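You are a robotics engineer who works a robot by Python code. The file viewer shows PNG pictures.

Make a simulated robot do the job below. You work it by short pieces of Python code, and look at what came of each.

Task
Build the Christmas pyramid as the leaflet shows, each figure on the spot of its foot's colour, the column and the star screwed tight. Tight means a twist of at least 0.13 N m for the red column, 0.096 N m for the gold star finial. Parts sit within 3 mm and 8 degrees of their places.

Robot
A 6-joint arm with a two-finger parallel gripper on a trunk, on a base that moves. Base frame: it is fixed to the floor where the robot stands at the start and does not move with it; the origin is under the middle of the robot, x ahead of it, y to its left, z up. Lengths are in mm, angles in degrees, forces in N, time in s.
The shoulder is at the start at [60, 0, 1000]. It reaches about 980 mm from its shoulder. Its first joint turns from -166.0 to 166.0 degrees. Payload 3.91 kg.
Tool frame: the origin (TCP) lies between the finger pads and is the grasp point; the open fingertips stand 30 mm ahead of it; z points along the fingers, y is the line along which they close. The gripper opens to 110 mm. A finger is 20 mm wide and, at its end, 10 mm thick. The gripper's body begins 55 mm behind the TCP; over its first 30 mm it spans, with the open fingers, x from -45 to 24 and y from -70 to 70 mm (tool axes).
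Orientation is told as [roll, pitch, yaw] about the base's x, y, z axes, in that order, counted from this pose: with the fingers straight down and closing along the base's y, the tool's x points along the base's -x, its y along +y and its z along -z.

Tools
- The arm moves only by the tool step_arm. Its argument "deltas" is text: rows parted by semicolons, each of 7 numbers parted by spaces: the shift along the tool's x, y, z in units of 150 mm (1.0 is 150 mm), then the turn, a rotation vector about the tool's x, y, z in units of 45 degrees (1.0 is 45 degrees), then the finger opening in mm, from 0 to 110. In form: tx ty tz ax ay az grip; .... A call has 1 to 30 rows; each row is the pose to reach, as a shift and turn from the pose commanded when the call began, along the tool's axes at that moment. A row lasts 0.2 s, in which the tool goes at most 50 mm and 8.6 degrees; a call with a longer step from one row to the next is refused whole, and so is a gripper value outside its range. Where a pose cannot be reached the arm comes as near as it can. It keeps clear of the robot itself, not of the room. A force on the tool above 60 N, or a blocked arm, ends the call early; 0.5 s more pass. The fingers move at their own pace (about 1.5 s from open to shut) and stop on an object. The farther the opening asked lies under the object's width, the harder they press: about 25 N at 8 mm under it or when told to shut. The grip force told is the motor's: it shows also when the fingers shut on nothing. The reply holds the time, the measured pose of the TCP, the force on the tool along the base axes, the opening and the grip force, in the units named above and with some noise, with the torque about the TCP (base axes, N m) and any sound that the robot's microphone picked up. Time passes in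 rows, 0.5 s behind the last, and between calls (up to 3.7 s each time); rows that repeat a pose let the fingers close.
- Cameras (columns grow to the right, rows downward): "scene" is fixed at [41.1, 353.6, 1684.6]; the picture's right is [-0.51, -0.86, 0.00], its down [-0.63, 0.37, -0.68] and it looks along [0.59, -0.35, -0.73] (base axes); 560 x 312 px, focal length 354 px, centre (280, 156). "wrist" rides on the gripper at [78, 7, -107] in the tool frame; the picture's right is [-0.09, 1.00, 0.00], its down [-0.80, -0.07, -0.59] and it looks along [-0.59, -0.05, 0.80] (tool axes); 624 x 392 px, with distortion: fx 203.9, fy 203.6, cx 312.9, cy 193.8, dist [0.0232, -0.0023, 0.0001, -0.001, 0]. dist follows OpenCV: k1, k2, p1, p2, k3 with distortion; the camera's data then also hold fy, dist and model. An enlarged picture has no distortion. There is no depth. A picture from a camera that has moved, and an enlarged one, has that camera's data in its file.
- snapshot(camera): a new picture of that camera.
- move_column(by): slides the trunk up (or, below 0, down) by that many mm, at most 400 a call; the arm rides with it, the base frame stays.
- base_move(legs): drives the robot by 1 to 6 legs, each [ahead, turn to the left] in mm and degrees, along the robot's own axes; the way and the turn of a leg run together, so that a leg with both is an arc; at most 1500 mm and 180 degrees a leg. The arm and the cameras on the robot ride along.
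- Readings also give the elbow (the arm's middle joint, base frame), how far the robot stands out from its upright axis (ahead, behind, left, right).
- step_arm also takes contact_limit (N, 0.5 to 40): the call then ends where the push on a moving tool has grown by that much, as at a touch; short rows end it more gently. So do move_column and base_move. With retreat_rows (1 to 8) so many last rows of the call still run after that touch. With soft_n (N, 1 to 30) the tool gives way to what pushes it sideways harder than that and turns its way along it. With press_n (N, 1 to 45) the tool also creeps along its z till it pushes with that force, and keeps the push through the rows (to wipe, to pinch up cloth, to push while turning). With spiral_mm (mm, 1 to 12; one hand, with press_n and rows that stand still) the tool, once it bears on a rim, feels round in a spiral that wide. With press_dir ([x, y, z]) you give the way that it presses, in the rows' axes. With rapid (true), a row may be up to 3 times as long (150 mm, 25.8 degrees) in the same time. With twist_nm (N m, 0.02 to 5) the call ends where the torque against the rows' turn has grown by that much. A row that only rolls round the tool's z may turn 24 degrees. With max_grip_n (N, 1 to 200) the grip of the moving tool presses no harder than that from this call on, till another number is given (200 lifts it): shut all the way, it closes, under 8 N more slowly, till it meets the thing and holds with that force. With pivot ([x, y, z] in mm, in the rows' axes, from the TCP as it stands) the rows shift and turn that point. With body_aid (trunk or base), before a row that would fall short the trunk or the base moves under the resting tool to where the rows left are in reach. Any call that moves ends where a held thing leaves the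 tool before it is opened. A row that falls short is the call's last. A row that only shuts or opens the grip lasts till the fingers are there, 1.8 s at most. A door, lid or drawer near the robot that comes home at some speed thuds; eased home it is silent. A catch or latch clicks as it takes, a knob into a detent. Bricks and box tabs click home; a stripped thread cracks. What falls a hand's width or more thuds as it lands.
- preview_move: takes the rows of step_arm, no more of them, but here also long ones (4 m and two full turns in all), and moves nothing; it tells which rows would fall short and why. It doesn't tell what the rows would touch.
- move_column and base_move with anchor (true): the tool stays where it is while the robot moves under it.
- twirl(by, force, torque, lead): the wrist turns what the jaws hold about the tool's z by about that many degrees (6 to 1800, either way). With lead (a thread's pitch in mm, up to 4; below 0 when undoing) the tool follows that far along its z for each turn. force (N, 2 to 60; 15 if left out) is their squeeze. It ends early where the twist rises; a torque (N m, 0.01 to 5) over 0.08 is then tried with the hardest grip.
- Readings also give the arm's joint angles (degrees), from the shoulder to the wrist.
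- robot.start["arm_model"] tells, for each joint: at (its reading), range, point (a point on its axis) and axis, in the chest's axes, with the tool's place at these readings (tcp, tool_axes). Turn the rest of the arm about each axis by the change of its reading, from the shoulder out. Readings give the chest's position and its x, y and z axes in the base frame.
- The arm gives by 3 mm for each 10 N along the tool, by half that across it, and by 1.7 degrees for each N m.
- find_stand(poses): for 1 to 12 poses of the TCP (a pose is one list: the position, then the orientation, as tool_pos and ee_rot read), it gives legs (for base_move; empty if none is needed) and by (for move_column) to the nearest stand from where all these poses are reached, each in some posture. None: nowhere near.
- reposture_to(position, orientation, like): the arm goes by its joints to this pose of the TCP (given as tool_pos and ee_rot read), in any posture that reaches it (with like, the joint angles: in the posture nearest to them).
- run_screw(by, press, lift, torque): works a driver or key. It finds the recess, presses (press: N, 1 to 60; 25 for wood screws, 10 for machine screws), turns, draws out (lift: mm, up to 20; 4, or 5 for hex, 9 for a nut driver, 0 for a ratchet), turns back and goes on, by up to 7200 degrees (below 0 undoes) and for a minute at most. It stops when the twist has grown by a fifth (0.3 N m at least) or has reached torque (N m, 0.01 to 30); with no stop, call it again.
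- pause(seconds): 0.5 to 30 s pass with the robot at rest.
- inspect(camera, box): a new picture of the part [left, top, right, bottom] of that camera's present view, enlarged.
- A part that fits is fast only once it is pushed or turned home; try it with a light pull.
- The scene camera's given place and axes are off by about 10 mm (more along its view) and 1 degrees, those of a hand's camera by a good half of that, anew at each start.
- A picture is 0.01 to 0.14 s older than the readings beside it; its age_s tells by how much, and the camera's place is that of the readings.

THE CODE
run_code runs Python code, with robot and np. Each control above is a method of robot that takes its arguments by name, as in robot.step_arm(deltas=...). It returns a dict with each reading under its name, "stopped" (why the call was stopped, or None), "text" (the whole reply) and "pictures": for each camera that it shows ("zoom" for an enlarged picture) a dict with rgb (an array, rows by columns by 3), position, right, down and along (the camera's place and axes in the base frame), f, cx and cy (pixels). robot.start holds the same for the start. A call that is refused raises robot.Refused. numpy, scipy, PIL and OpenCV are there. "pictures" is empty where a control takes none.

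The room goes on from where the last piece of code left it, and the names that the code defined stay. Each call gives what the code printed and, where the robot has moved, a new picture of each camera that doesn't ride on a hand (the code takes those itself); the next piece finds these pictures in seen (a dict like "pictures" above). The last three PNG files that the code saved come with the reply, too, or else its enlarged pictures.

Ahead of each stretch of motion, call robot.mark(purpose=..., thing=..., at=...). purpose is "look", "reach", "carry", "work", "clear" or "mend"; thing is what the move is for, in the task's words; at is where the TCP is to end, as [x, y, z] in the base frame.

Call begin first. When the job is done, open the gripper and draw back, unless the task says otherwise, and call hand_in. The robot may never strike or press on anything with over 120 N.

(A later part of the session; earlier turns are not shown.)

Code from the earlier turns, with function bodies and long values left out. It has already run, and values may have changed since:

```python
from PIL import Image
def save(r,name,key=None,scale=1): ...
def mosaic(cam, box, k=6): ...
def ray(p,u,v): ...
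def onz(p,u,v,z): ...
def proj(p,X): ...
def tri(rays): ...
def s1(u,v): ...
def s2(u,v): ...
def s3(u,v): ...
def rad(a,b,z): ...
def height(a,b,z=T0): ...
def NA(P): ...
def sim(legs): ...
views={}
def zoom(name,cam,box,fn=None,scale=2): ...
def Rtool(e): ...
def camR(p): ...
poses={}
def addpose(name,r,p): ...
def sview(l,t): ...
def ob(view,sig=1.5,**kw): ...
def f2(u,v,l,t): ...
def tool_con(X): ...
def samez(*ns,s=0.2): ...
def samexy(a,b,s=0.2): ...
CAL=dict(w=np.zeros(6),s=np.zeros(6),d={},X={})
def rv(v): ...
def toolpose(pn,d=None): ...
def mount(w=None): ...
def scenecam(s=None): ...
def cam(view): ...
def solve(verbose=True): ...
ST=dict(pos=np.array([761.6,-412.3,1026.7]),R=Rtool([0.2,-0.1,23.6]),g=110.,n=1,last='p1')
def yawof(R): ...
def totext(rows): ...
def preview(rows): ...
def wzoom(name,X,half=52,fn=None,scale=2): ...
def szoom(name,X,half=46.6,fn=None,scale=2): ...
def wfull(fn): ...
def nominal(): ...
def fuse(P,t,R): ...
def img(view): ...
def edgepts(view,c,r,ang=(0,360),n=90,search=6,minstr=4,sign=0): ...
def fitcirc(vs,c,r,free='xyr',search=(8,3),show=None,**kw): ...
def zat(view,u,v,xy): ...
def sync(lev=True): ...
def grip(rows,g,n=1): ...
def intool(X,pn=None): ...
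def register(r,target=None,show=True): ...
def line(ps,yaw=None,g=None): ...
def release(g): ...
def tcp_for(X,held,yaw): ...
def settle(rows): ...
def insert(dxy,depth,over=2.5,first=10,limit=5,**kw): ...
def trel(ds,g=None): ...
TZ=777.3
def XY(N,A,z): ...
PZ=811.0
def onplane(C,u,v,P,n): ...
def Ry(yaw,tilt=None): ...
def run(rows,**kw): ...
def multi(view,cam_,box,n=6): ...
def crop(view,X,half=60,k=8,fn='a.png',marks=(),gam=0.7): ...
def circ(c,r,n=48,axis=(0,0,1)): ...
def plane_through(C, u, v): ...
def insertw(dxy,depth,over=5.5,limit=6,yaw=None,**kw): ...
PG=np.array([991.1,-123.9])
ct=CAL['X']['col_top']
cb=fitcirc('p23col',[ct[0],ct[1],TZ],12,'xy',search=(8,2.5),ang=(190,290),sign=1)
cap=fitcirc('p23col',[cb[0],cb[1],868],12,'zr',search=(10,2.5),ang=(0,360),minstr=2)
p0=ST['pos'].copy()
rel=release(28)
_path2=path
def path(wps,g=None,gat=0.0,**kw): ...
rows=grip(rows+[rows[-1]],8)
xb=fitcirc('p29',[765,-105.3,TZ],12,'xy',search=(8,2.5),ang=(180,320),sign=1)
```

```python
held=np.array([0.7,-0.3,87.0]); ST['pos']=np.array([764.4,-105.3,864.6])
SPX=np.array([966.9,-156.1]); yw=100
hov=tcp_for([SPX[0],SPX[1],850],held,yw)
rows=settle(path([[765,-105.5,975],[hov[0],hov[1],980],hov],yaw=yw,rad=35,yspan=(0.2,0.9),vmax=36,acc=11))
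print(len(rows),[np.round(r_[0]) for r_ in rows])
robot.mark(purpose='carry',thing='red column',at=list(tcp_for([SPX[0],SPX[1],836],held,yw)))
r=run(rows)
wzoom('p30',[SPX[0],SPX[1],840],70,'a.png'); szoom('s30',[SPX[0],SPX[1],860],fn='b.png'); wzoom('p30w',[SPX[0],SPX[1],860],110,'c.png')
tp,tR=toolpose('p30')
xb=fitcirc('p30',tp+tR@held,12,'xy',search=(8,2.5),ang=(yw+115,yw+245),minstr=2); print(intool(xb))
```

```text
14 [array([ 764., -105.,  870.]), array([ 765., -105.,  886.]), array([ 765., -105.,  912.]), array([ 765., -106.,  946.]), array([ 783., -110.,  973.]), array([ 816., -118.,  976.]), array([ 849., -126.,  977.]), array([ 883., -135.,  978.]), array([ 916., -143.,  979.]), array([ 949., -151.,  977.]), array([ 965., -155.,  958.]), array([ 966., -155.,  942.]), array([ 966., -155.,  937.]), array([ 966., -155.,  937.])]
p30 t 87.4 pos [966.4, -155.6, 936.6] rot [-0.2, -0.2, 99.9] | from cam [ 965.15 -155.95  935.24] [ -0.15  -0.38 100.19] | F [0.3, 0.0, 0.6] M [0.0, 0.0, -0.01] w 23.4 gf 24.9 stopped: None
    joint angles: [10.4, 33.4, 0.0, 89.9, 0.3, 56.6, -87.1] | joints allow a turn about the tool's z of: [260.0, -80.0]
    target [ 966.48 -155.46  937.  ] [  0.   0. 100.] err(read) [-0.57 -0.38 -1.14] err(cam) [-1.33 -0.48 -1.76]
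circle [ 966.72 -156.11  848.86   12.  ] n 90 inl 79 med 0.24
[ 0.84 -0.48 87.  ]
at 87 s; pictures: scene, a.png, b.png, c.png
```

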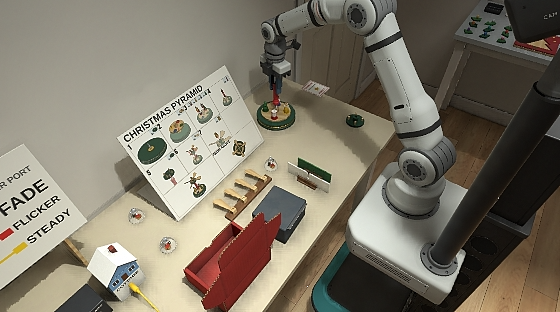

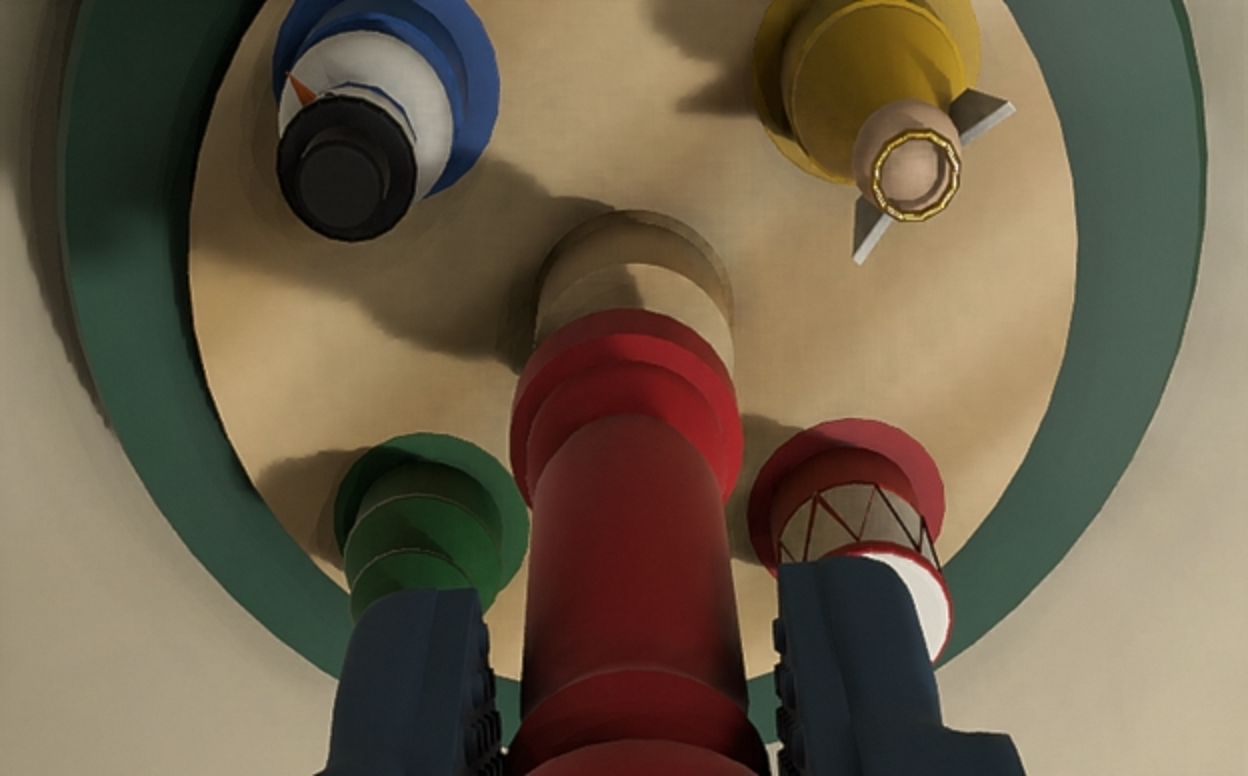

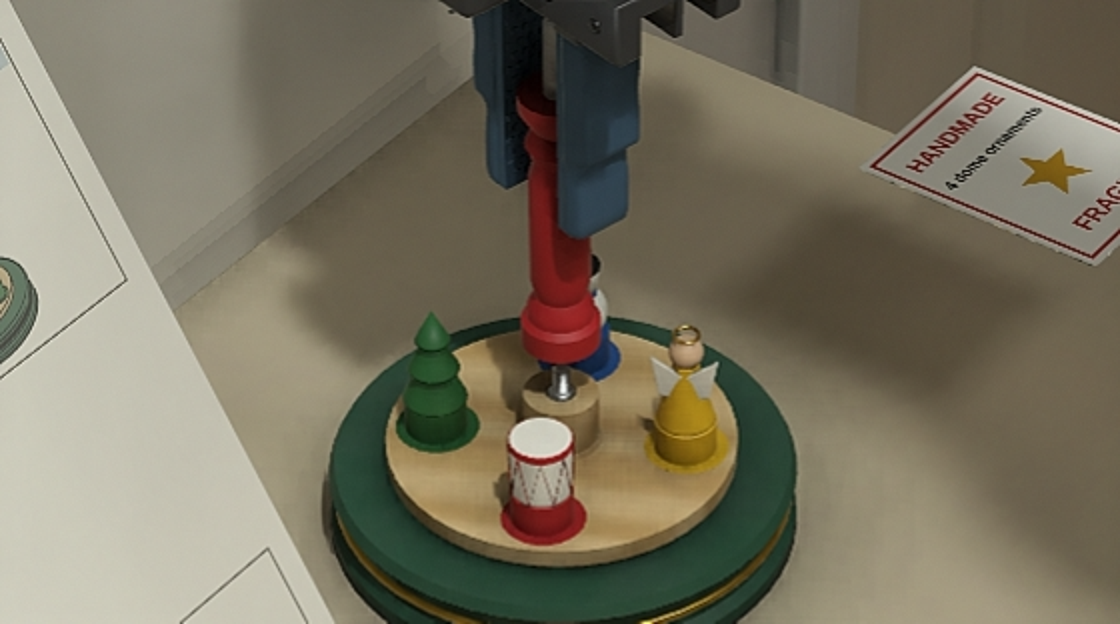

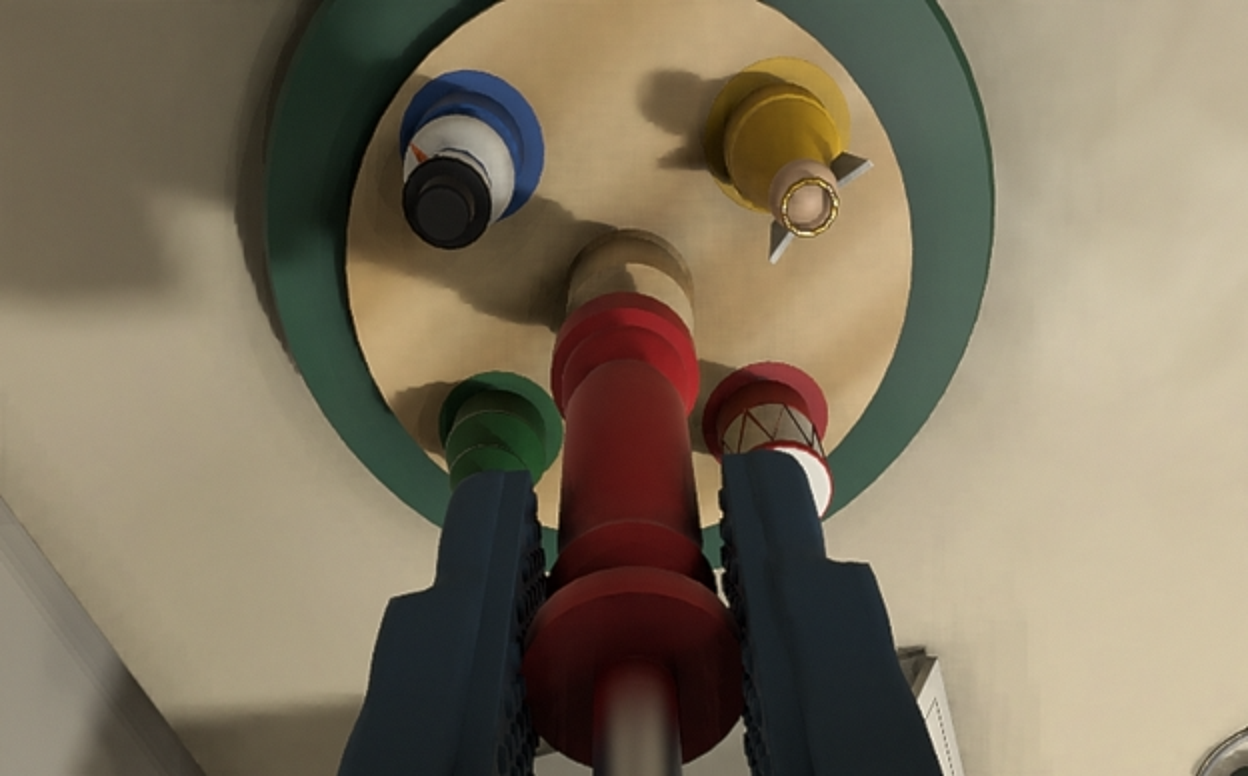

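```python
a6=fitcirc('p6_plate',[967,-156,801.5],74.3,'xyzr',search=(8,2.5),ang=(-100,140),sign=1)
rim=fitcirc('p30w',[967,-156,801.5],74.3,'xyz',search=(8,2.5),ang=(-20,220),sign=1)
rim27=fitcirc('p27',[967,-156,801.5],74.3,'xyz',search=(8,2.5),ang=(0,360),sign=1); print('stud in p27',onz(cam('p27'),622,416,838.4+rim27[2]-801.5))
rim6=fitcirc('p6_plate',[967,-156,801.5],74.3,'xyz',search=(8,2.5),ang=(-100,140),sign=1); print('stud in p6',onz(cam('p6_plate'),629,459,838.4+rim6[2]-801.5))
boss=fitcirc('p30',[967,-156,829],12,'xy',search=(6,2.5),ang=(220,330),minstr=2)
pl=fitcirc('p30w',[967,-156,811],56.1,'xyz',search=(6,2.5),ang=(-20,220))
capf=fitcirc('p30w',[966.5,-156,940.9],12.25,'xy',search=(5,2.5),ang=(20,180),minstr=2); print(intool(capf))
print('bottom',xb[:3])
f=crop('s30',[967,-156,845],half=50,k=10,fn='a.png',marks=[(circ(xb,12),(0,255,0)),(circ([rim[0],rim[1],838.4],2),(255,255,0)),(circ([rim[0],rim[1],829.4],4.5),(255,255,0))])
```

```text
circle [ 2.25e+08  8.89e+07 -6.42e+08  2.41e+08] n 69 inl 57 med 0.48
circle [ 965.66 -155.67  800.92   74.3 ] n 53 inl 50 med 0.1
circle [ 965.97 -156.7   801.07   74.3 ] n 44 inl 43 med 0.11
stud in p27 [ 966.85 -156.16  837.97]
circle [ 966.11 -156.22  801.13   74.3 ] n 69 inl 57 med 0.48
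stud in p6 [ 966.9  -156.04  838.03]
circle [ 967.76 -156.18  829.     12.  ] n 33 inl 15 med 0.83
circle [ 965.5  -154.66  810.56   56.1 ] n 63 inl 59 med 0.1
circle [ 965.94 -155.43  940.9    12.25] n 56 inl 50 med 0.16
[-0.43 -0.11 -5.04]
bottom [ 966.72 -156.11  848.86]
at 87 s; pictures: a.png
```

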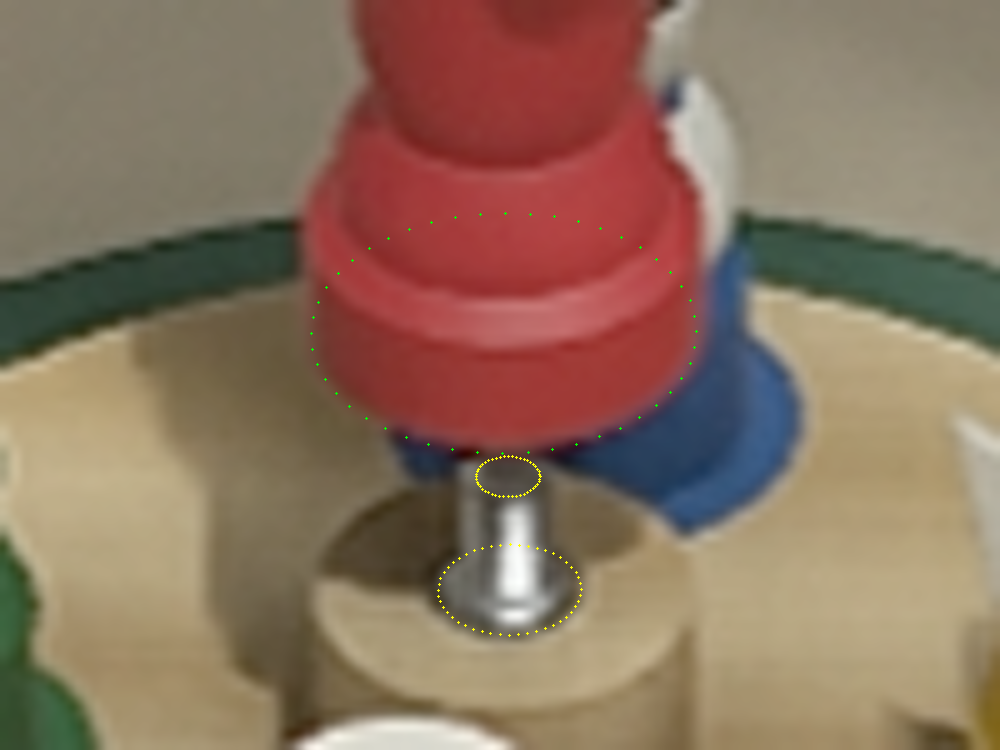

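```python
tp,tR=toolpose('p30'); ST['pos']=tp.copy(); ST['R']=Ry(100); ST['yaw']=100; ST['yaw_next']=100
rows=[(tp+[-0.5,0.3,-z],Ry(100),8) for z in [3,6,8.5,10,11.5,13,14.5,16,17.5,19,20.5]]
robot.mark(purpose='carry',thing='red column',at=[966,-155.5,923])
r=run(rows,contact_limit=4); print('down',tp[2]-toolpose(ST['last'])[0][2])
wzoom('p31',[SPX[0],SPX[1],840],70,'b.png'); szoom('s31',[SPX[0],SPX[1],860])
f=crop('s31',[967,-156,845],half=50,k=10,fn='a.png',marks=[(circ([966.6,-156,z],12.3),(0,255,0)) for z in (838,)])
tp,tR=toolpose('p31')
xb=fitcirc('p31',tp+tR@held,12,'xy',search=(8,2.5),ang=(yw+115,yw+245),minstr=2); print(intool(xb))
```

```text
p31 t 89.9 pos [966.3, -155.9, 921.2] rot [-0.1, -0.3, 99.9] | from cam [ 964.19 -155.    920.33] [ 0.04 -0.32 99.98] | F [1.2, 2.3, -1.4] M [0.04, 0.04, 0.01] w 23.4 gf 25.0 stopped: stopped in row 10: the force on the tool changed by as much as was asked; the commanded pose now lies on the row's line, as far along as the tool got
    joint angles: [10.3, 34.4, 0.0, 90.7, 0.3, 54.7, -87.1] | joints allow a turn about the tool's z of: [260.0, -80.0] | stopped in row 10: the force on the tool changed by as much as was asked; the commanded pose now lies on the row's line, as far along as the tool got
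down 15.096102272688654
circle [ 965.49 -156.29  833.76   12.  ] n 87 inl 68 med 0.19
[ 1.33  0.04 87.  ]
at 90 s; pictures: scene, b.png, a.png
```

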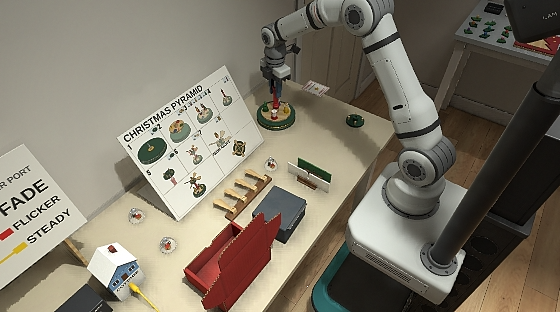

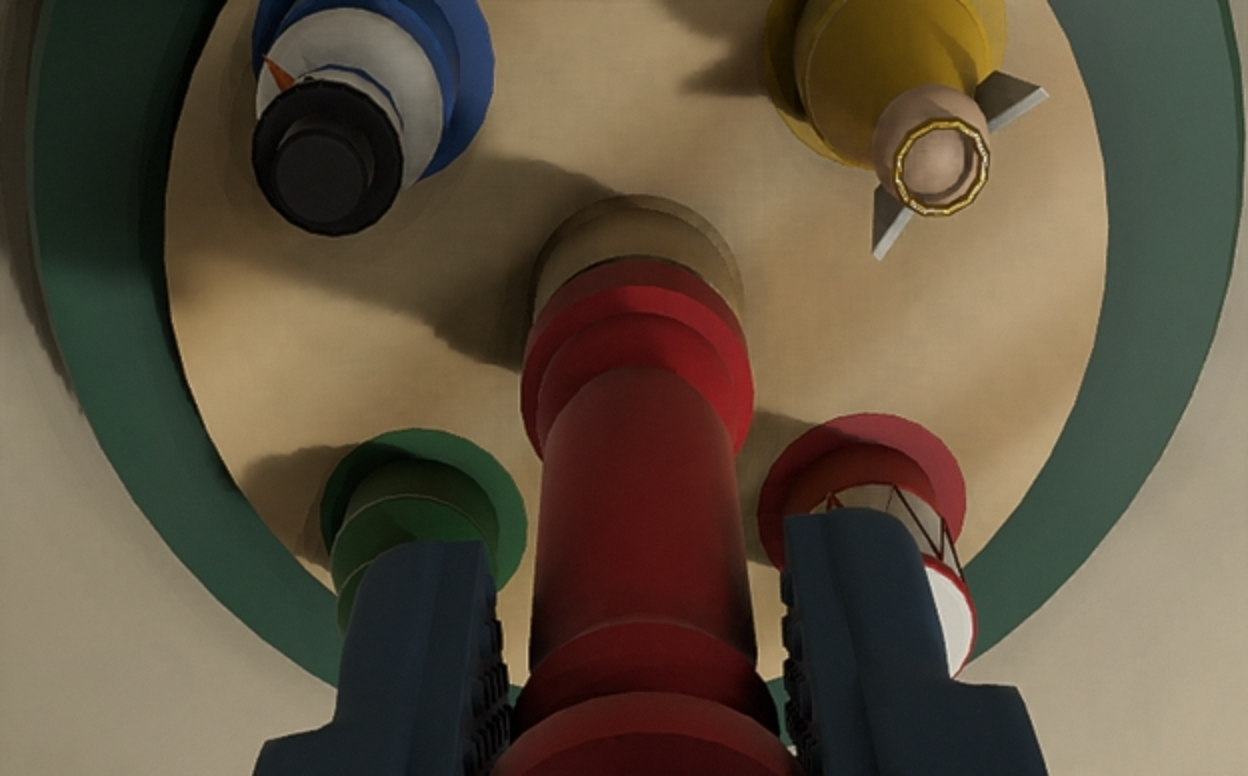

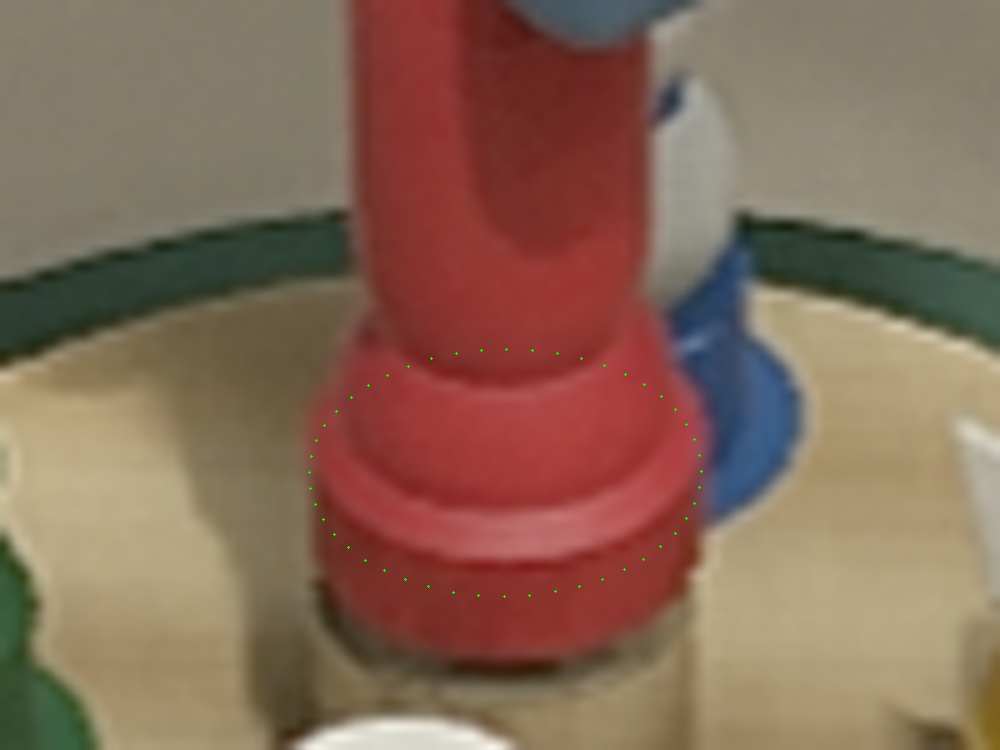

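```python
def after(r):
    pn,cp,cR=register(r); ST['pos']=poses[pn]['pos'].copy(); e=yawof(poses[pn]['R']); ST['yaw']=ST['yaw_next']=e[2]; ST['R']=Ry(e[2]); ST['g']=r['gripper_width']
robot.mark(purpose='work',thing='red column',at=[966,-156,917])
r=robot.twirl(by=360,force=20,torque=0.17,lead=1.0); after(r); print(r['text'])
szoom('s32',[SPX[0],SPX[1],860],fn='b.png'); wzoom('p32',[SPX[0],SPX[1],860],110,'c.png')
f=crop('s32',[967,-156,845],half=50,k=10,fn='a.png',marks=[(circ([966.6,-156,z],12.3),(0,255,0)) for z in (838,)])
```

```text
p32 t 107.3 pos [967.1, -158.1, 919.2] rot [0.1, -0.1, -80.3] | from cam [ 965.17 -157.82  919.14] [  0.08  -0.26 -80.31] | F [0.1, 0.3, -1.0] M [-0.01, -0.03, -0.01] w 36.2 gf 0.1 stopped: None
    mean force: [-0.17, -0.1, -0.14] | joint angles: [10.3, 34.6, 0.0, 90.7, -0.1, 54.6, 93.5] | fingers rolled: 360.0 | strokes: 3
time_s: 107.3
tool_pos: [967.1, -158.1, 919.2]
ee_rot: [0.1, -0.1, -80.3]
contact_force: [0.1, 0.3, -1.0]
mean force: [-0.17, -0.1, -0.14]
torque: [-0.01, -0.03, -0.01]
gripper_width: 36.2
grip_force: 0.1
joint angles: [10.3, 34.6, 0.0, 90.7, -0.1, 54.6, 93.5]
elbow: [650.4, -234.5, 1307.7]
trunk travel left (down, up): [-425.0, 185.0]
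robot x, y, heading: [342.0, -315.6, 23.3]
stands out: [693.0, 260.0, 263.0, 263.0]
chest position: [344.6, -312.6, 999.8]
chest axes: [[0.9175, 0.3976, -0.0002], [-0.3976, 0.9175, 0.0], [0.0002, 0.0001, 1.0]]
fingers rolled: 360.0
strokes: 3
at 107 s; pictures: scene, b.png, c.png, a.png
```

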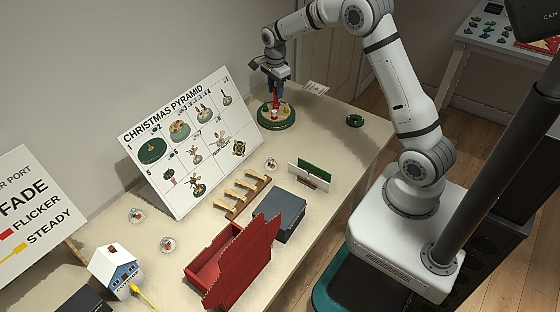

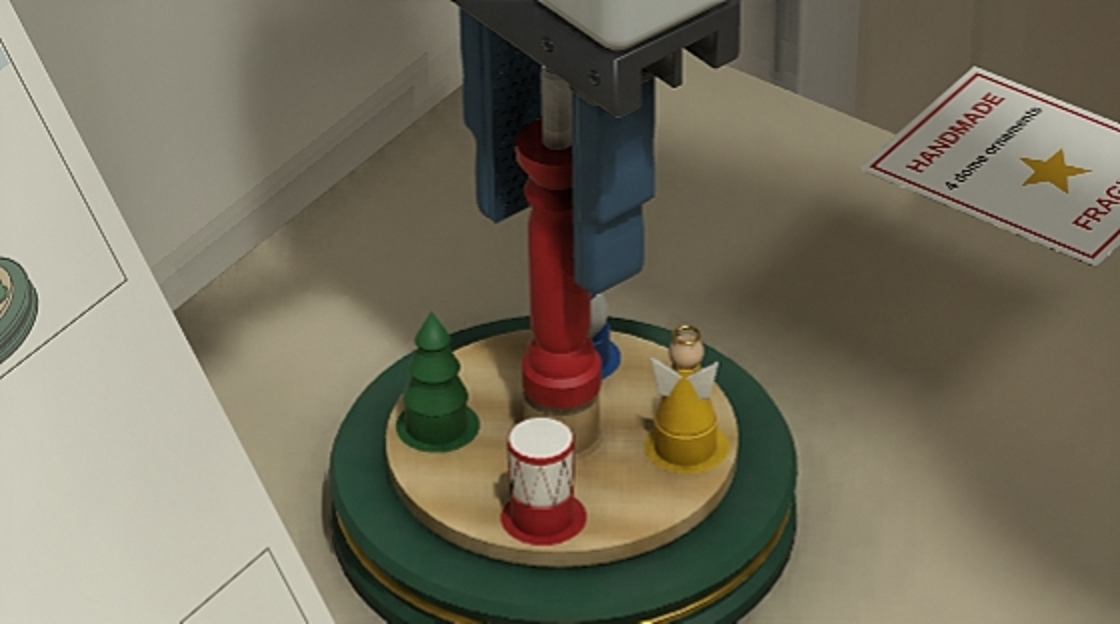

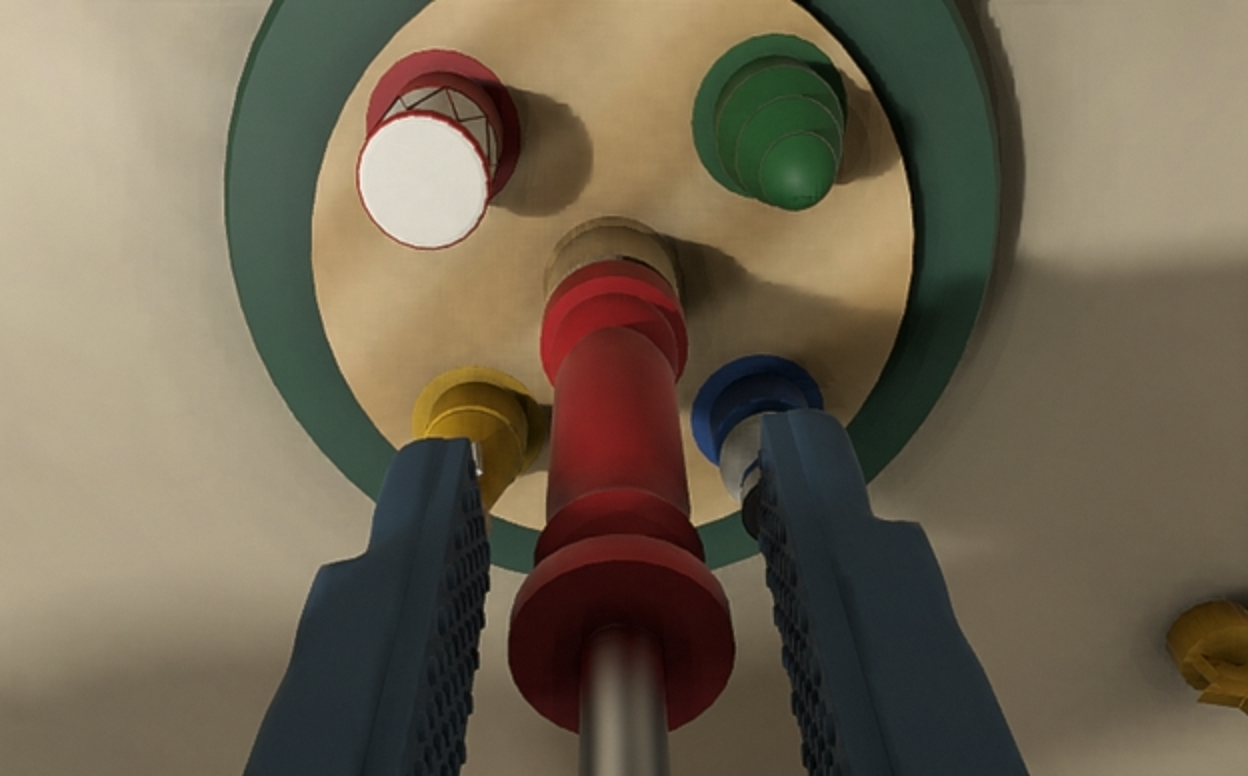

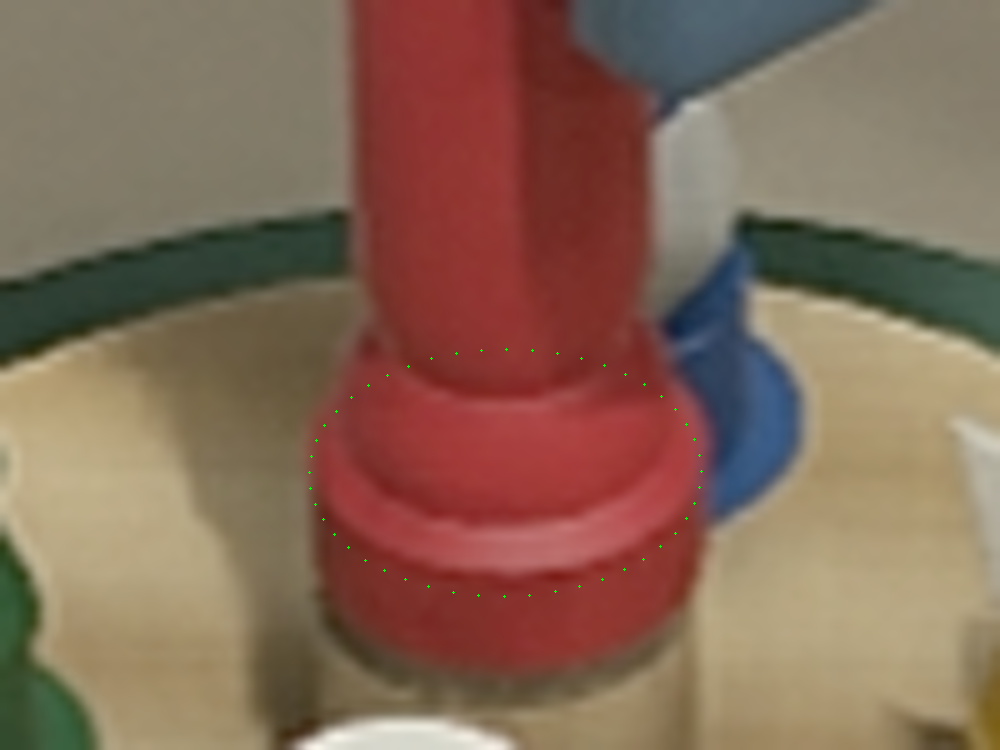

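```python
robot.mark(purpose='work',thing='red column',at=[966,-156,916])
r=robot.twirl(by=1440,force=20,torque=0.17,lead=1.0); after(r)
szoom('s33',[SPX[0],SPX[1],860],fn='b.png'); wzoom('p33',[SPX[0],SPX[1],860],110,'c.png')
f=crop('s33',[967,-156,845],half=50,k=10,fn='a.png',marks=[(circ([966.6,-156,z],12.3),(0,255,0)) for z in (838,)])
```

```text
p33 t 160.9 pos [966.6, -157.2, 919.1] rot [0.4, -0.4, -28.8] | from cam [ 966.74 -156.7   918.33] [  0.36  -0.49 -28.74] | F [-0.2, -0.2, 0.6] M [0.01, -0.03, 0.01] w 37.9 gf 0.1 stopped: the twist at the wrist rose to the torque asked for
    mean force: [-0.02, -0.03, 0.1] | joint angles: [10.3, 34.5, 0.0, 91.0, 0.0, 53.9, 41.9] | fingers rolled: 716.0 | strokes: 6 | stopped: the twist at the wrist rose to the torque asked for
at 161 s; pictures: scene, b.png, c.png, a.png
```

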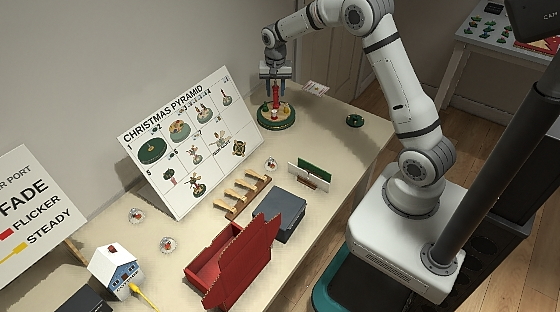

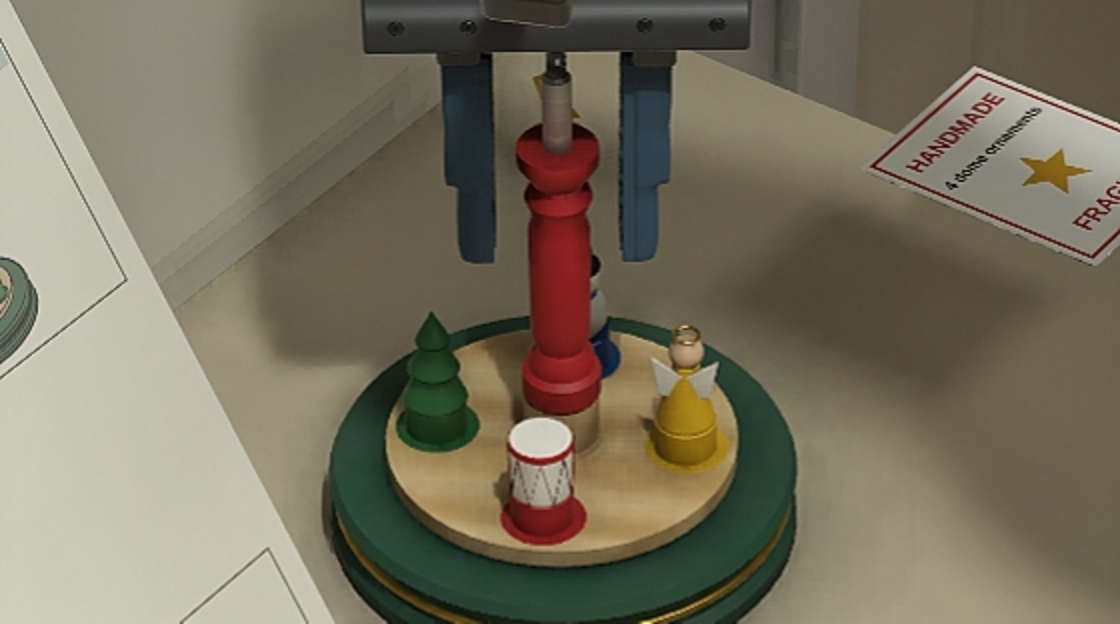

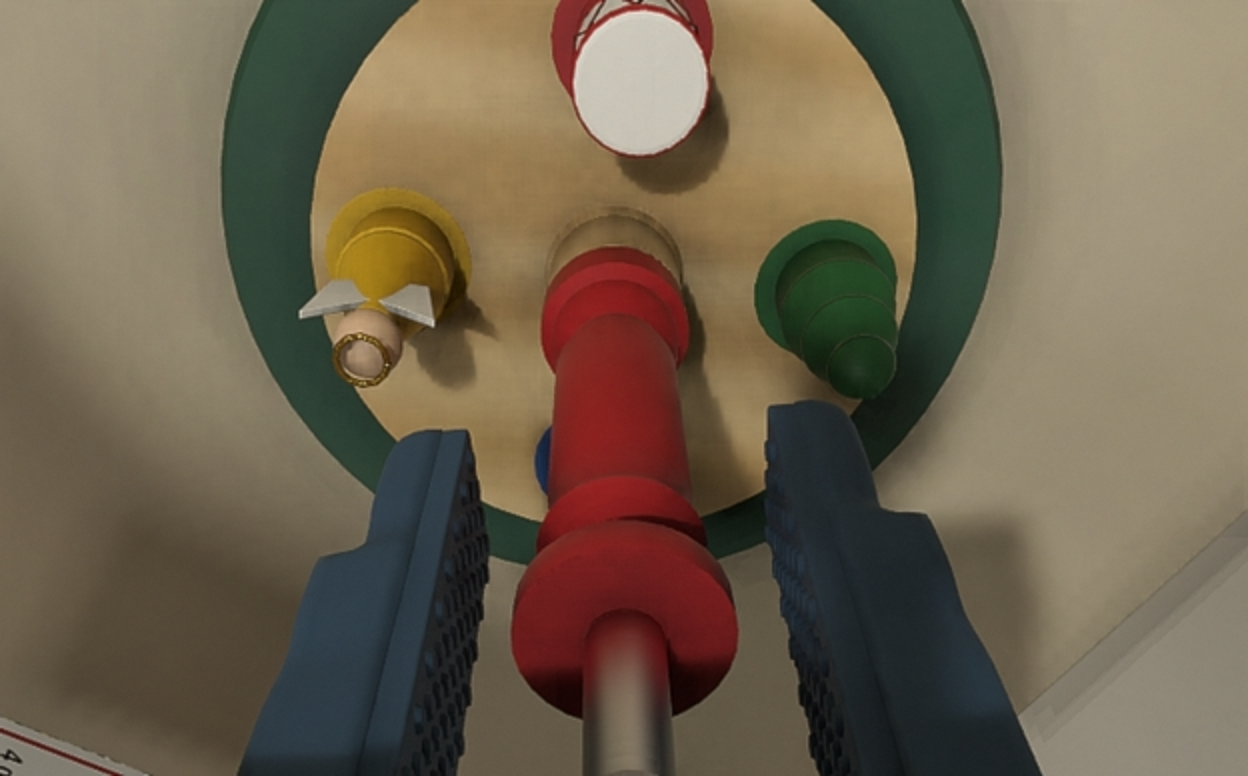

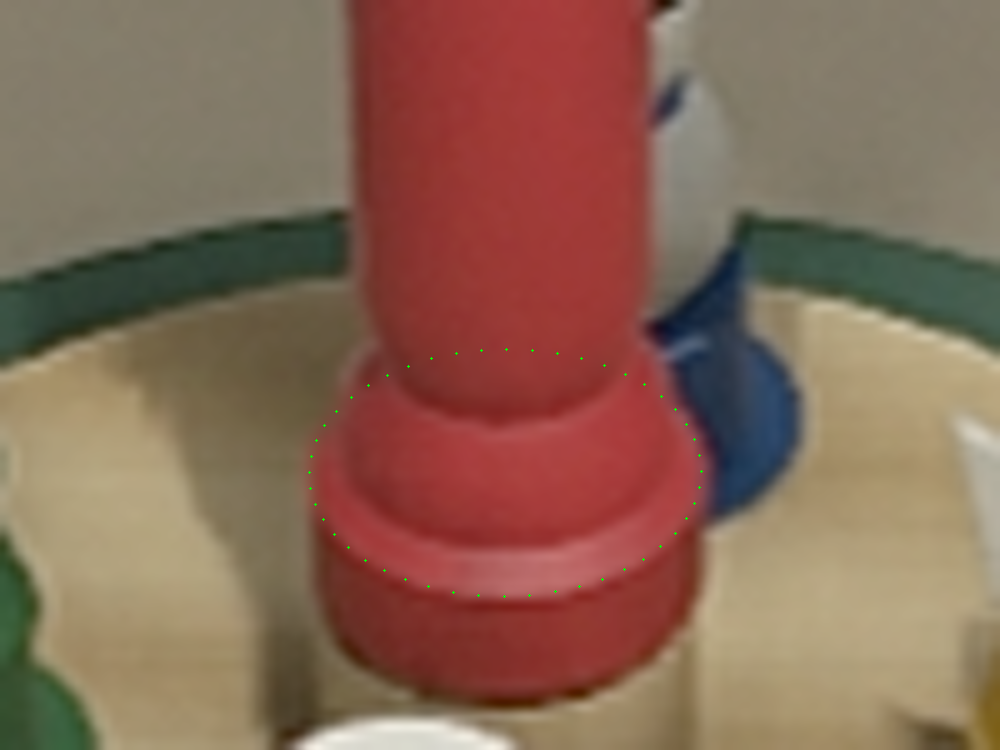

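```python
X=CAL['X']; hh=X['hub_hole']; pe=np.array([X['hub_'+k] for k in 'abcd']); cen=pe.mean(0)
ang=np.degrees(np.arctan2(pe[:,1]-cen[1],pe[:,0]-cen[0]))%90; print(hh,cen,ang,np.linalg.norm(pe[:,:2]-cen[:2],axis=1))
hy=ang.mean()-45
p0=ST['pos'].copy(); ST['g']=38
robot.mark(purpose='clear',thing='red column',at=[p0[0],p0[1],1005])
r=run(path([[p0[0],p0[1],1005]]))
wzoom('p34',[SPX[0],SPX[1],900],75,'a.png'); szoom('s34',[SPX[0],SPX[1],900])
rows=settle(path([[hh[0]+25,hh[1]+35,960],[hh[0],hh[1],915],[hh[0],hh[1],862]],yaw=hy,g=34,gat=0.3,rad=50,yspan=(0,0.8)))
print(len(rows),[np.round(r_[0]) for r_ in rows])
robot.mark(purpose='reach',thing='green hub',at=[hh[0],hh[1],819])
r=run(rows)
wzoom('p35',[hh[0],hh[1],795],60,'b.png')
hb=fitcirc('p35',hh,5,'xyz',search=(8,2.5),minstr=2); 
hb2=fitcirc([('p35',(0,360)),('p7_hub',(0,360)),('p1_hub',(0,360)),('p2_hub',(0,360))],hh,5,'xyzr',search=(6,2.5),minstr=2)
hb3=fitcirc([('p35',(0,360)),('p7_hub',(0,360)),('p1_hub',(0,360))],hb2[:3],11,'xyzr',search=(5,2.5),minstr=1.5)
Image.fromarray(views['s34']['rgb']).resize((1120,624),Image.BICUBIC).save('c.png')
```

```text
[ 793.53 -405.71  802.48] [ 793.25 -405.7   799.53] [48.55 48.32 48.29 48.66] [25.29 25.31 25.35 25.3 ]
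p34 t 162.3 pos [966.9, -158.7, 1004.5] rot [0.4, -0.4, -28.8] | from cam [ 966.44 -157.56 1004.36] [  0.42  -0.59 -28.64] | F [0.9, 0.2, 0.2] M [0.01, -0.02, -0.02] w 37.9 gf 0.2 stopped: None
    joint angles: [10.4, 29.3, 0.0, 85.5, 0.0, 64.7, 41.9] | joints allow a turn about the tool's z of: [130.0, -210.0]
    target [ 966.63 -156.93 1005.  ] [  0.     0.   -28.77] err(read) [-0.08 -1.21 -0.64] err(cam) [-0.2  -0.63 -0.64]
13 [array([ 963., -163., 1004.]), array([ 951., -179., 1000.]), array([ 932., -207.,  994.]), array([ 908., -241.,  987.]), array([ 885., -274.,  980.]), array([ 862., -308.,  973.]), array([ 839., -342.,  966.]), array([ 817., -373.,  951.]), array([ 800., -397.,  923.]), array([ 794., -405.,  890.]), array([ 794., -406.,  869.]), array([ 794., -406.,  862.]), array([ 794., -406.,  862.])]
p35 t 165.1 pos [795.6, -404.8, 858.5] rot [0.3, -0.6, 3.4] | from cam [ 796.28 -405.42  858.75] [ 0.3  -0.72  3.54] | F [0.4, -0.3, -0.5] M [0.0, 0.02, 0.04] w 34.4 gf 0.0 stopped: None
    joint angles: [40.0, 21.6, 0.0, 126.3, 0.9, 31.6, -20.7] | joints allow a turn about the tool's z of: [190.0, -150.0]
    target [ 793.53 -405.71  862.  ] [0.   0.   3.46] err(read) [ 2.36  0.54 -3.42] err(cam) [ 2.75  0.28 -3.25]
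circle [ 794.56 -406.28  800.63    5.  ] n 90 inl 90 med 0.09
circle [ 793.59 -405.66  802.71    4.92] n 303 inl 283 med 0.14
circle [ 793.75 -405.54  802.49   10.99] n 209 inl 177 med 0.12
at 165 s; pictures: scene, a.png, b.png, c.png
```

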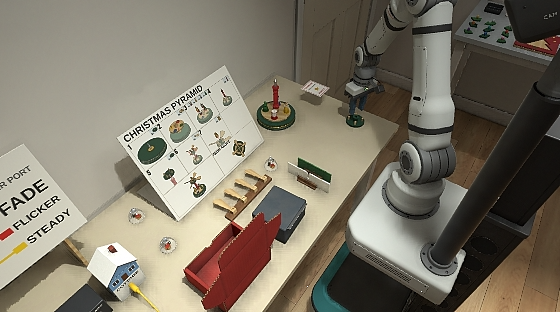

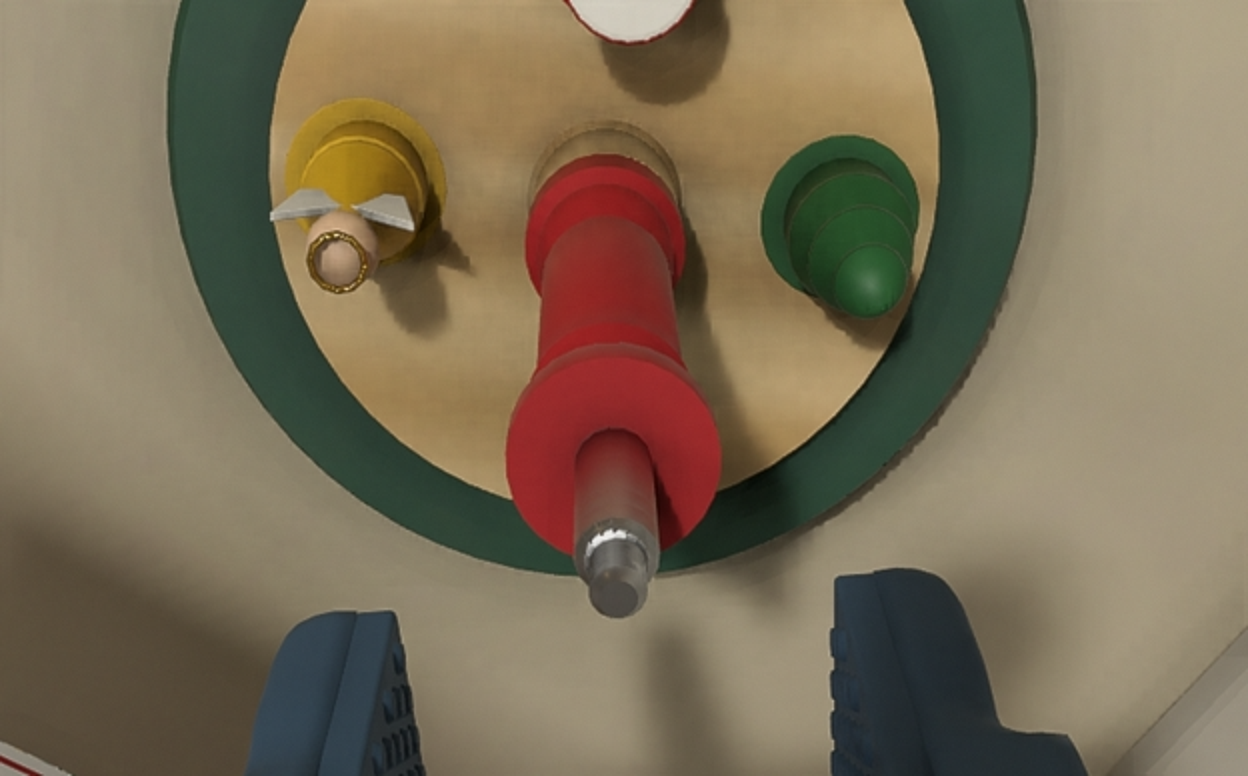

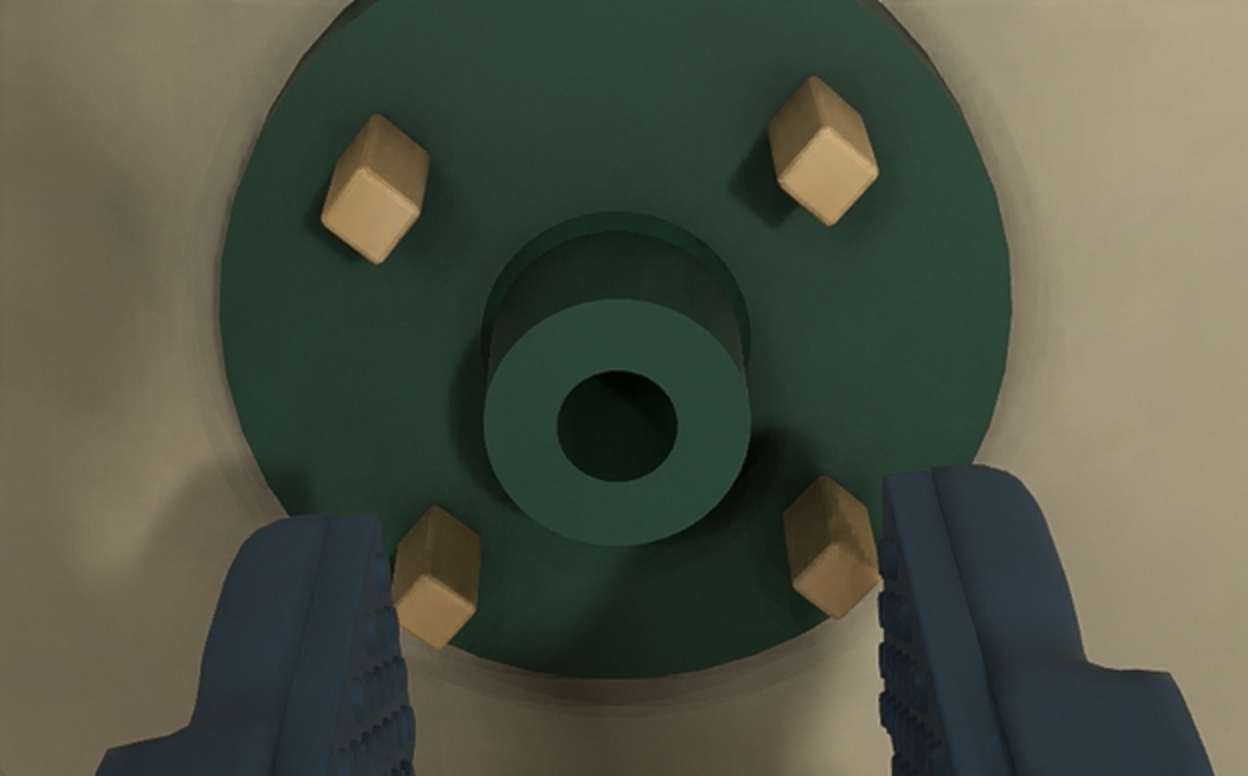

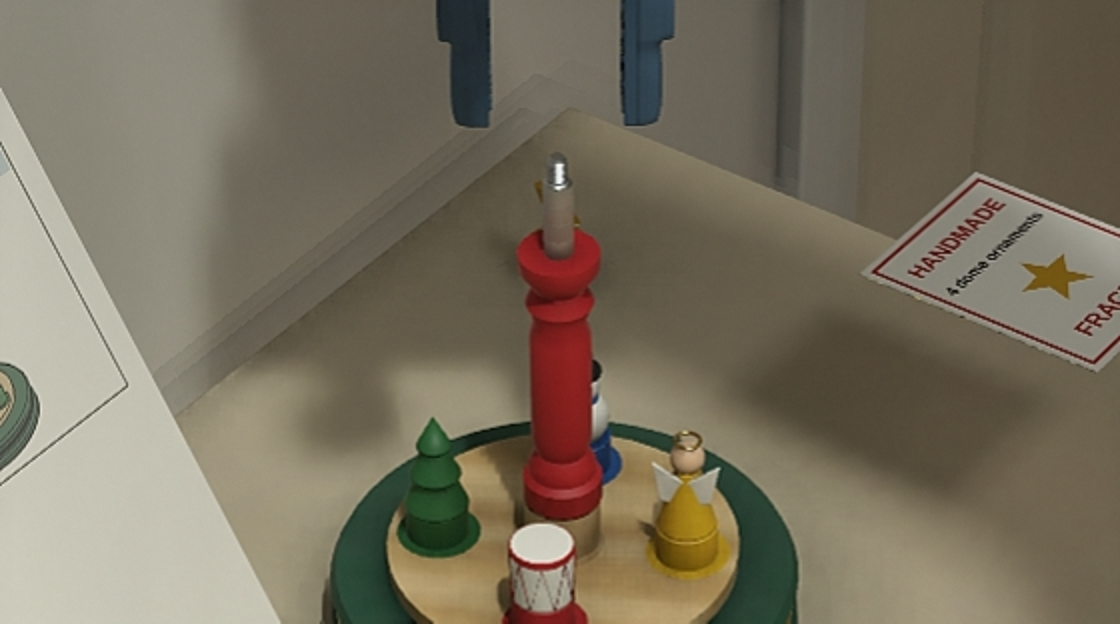

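```python
h1=fitcirc('p35',hb3[:3],11,'xyz',search=(5,2.5),minstr=1.5)
disc=fitcirc([('p35',(-80,80)),('p1_hub',(-60,110)),('p7_hub',(170,250))],[hh[0],hh[1],785.5],36,'zr',search=(6,2.5),minstr=1.5)
h1=fitcirc('p35',[*h1[:2],802.5],11,'xy',search=(5,2.5),minstr=1.5)
sync()
rows=path([[h1[0],h1[1],819.0]],yaw=hy,g=31,acc=8); rows=grip(rows+[rows[-1]],12)
robot.mark(purpose='reach',thing='green hub',at=[h1[0],h1[1],819])
r=run(rows)
wzoom('p36',[hh[0],hh[1],795],70,'a.png')
h2=fitcirc('p36',h1[:3],4.92,'xyz',search=(10,2.5),minstr=1.5); print(intool(h2))
h3=fitcirc('p36',h2[:3],11,'xyz',search=(5,2.5),minstr=1.5); print(intool(h3))
X,e_=tri([ray(cam('p34'),616,597),ray(cam('s34'),556,157)]); print('pin top',X,e_, zat('s34',556,157,[966.9,-156.1]), onz(cam('p34'),616,597,956))
```

```text
circle [ 794.03 -406.28  801.77   11.  ] n 89 inl 89 med 0.11
circle [ 793.53 -405.71  785.8    34.91] n 210 inl 180 med 0.18
circle [ 793.69 -406.27  802.5    11.  ] n 90 inl 89 med 0.32
p36 t 166.8 pos [792.4, -405.9, 819.7] rot [0.0, 0.1, 3.6] | from cam [ 792.88 -406.42  820.59] [ 0.16 -0.01  3.66] | F [0.5, 0.4, 0.2] M [-0.02, 0.0, 0.02] w 21.0 gf 20.3 stopped: None
    mean force: [0.17, -0.14, 0.25] | joint angles: [40.1, 26.6, 0.0, 127.1, 0.2, 26.4, -20.2] | joints allow a turn about the tool's z of: [190.0, -150.0]
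    target [ 793.69 -406.27  819.  ] [0.   0.   3.46] err(read) [-1.09  0.02  1.11] err(cam) [-0.81 -0.15  1.59]
circle [ 793.37 -406.21  803.07    4.92] n 90 inl 90 med 0.08
[-0.79 -0.03 17.04]
circle [ 794.15 -406.2   801.81   11.  ] n 79 inl 72 med 0.11
[-1.57 -0.07 18.3 ]
pin top [ 968.05 -157.64  954.28] [1.2, 1.2] [ 967.1  -155.74  955.42] [ 966.76 -158.26  956.  ]
at 167 s; pictures: scene, a.png
```

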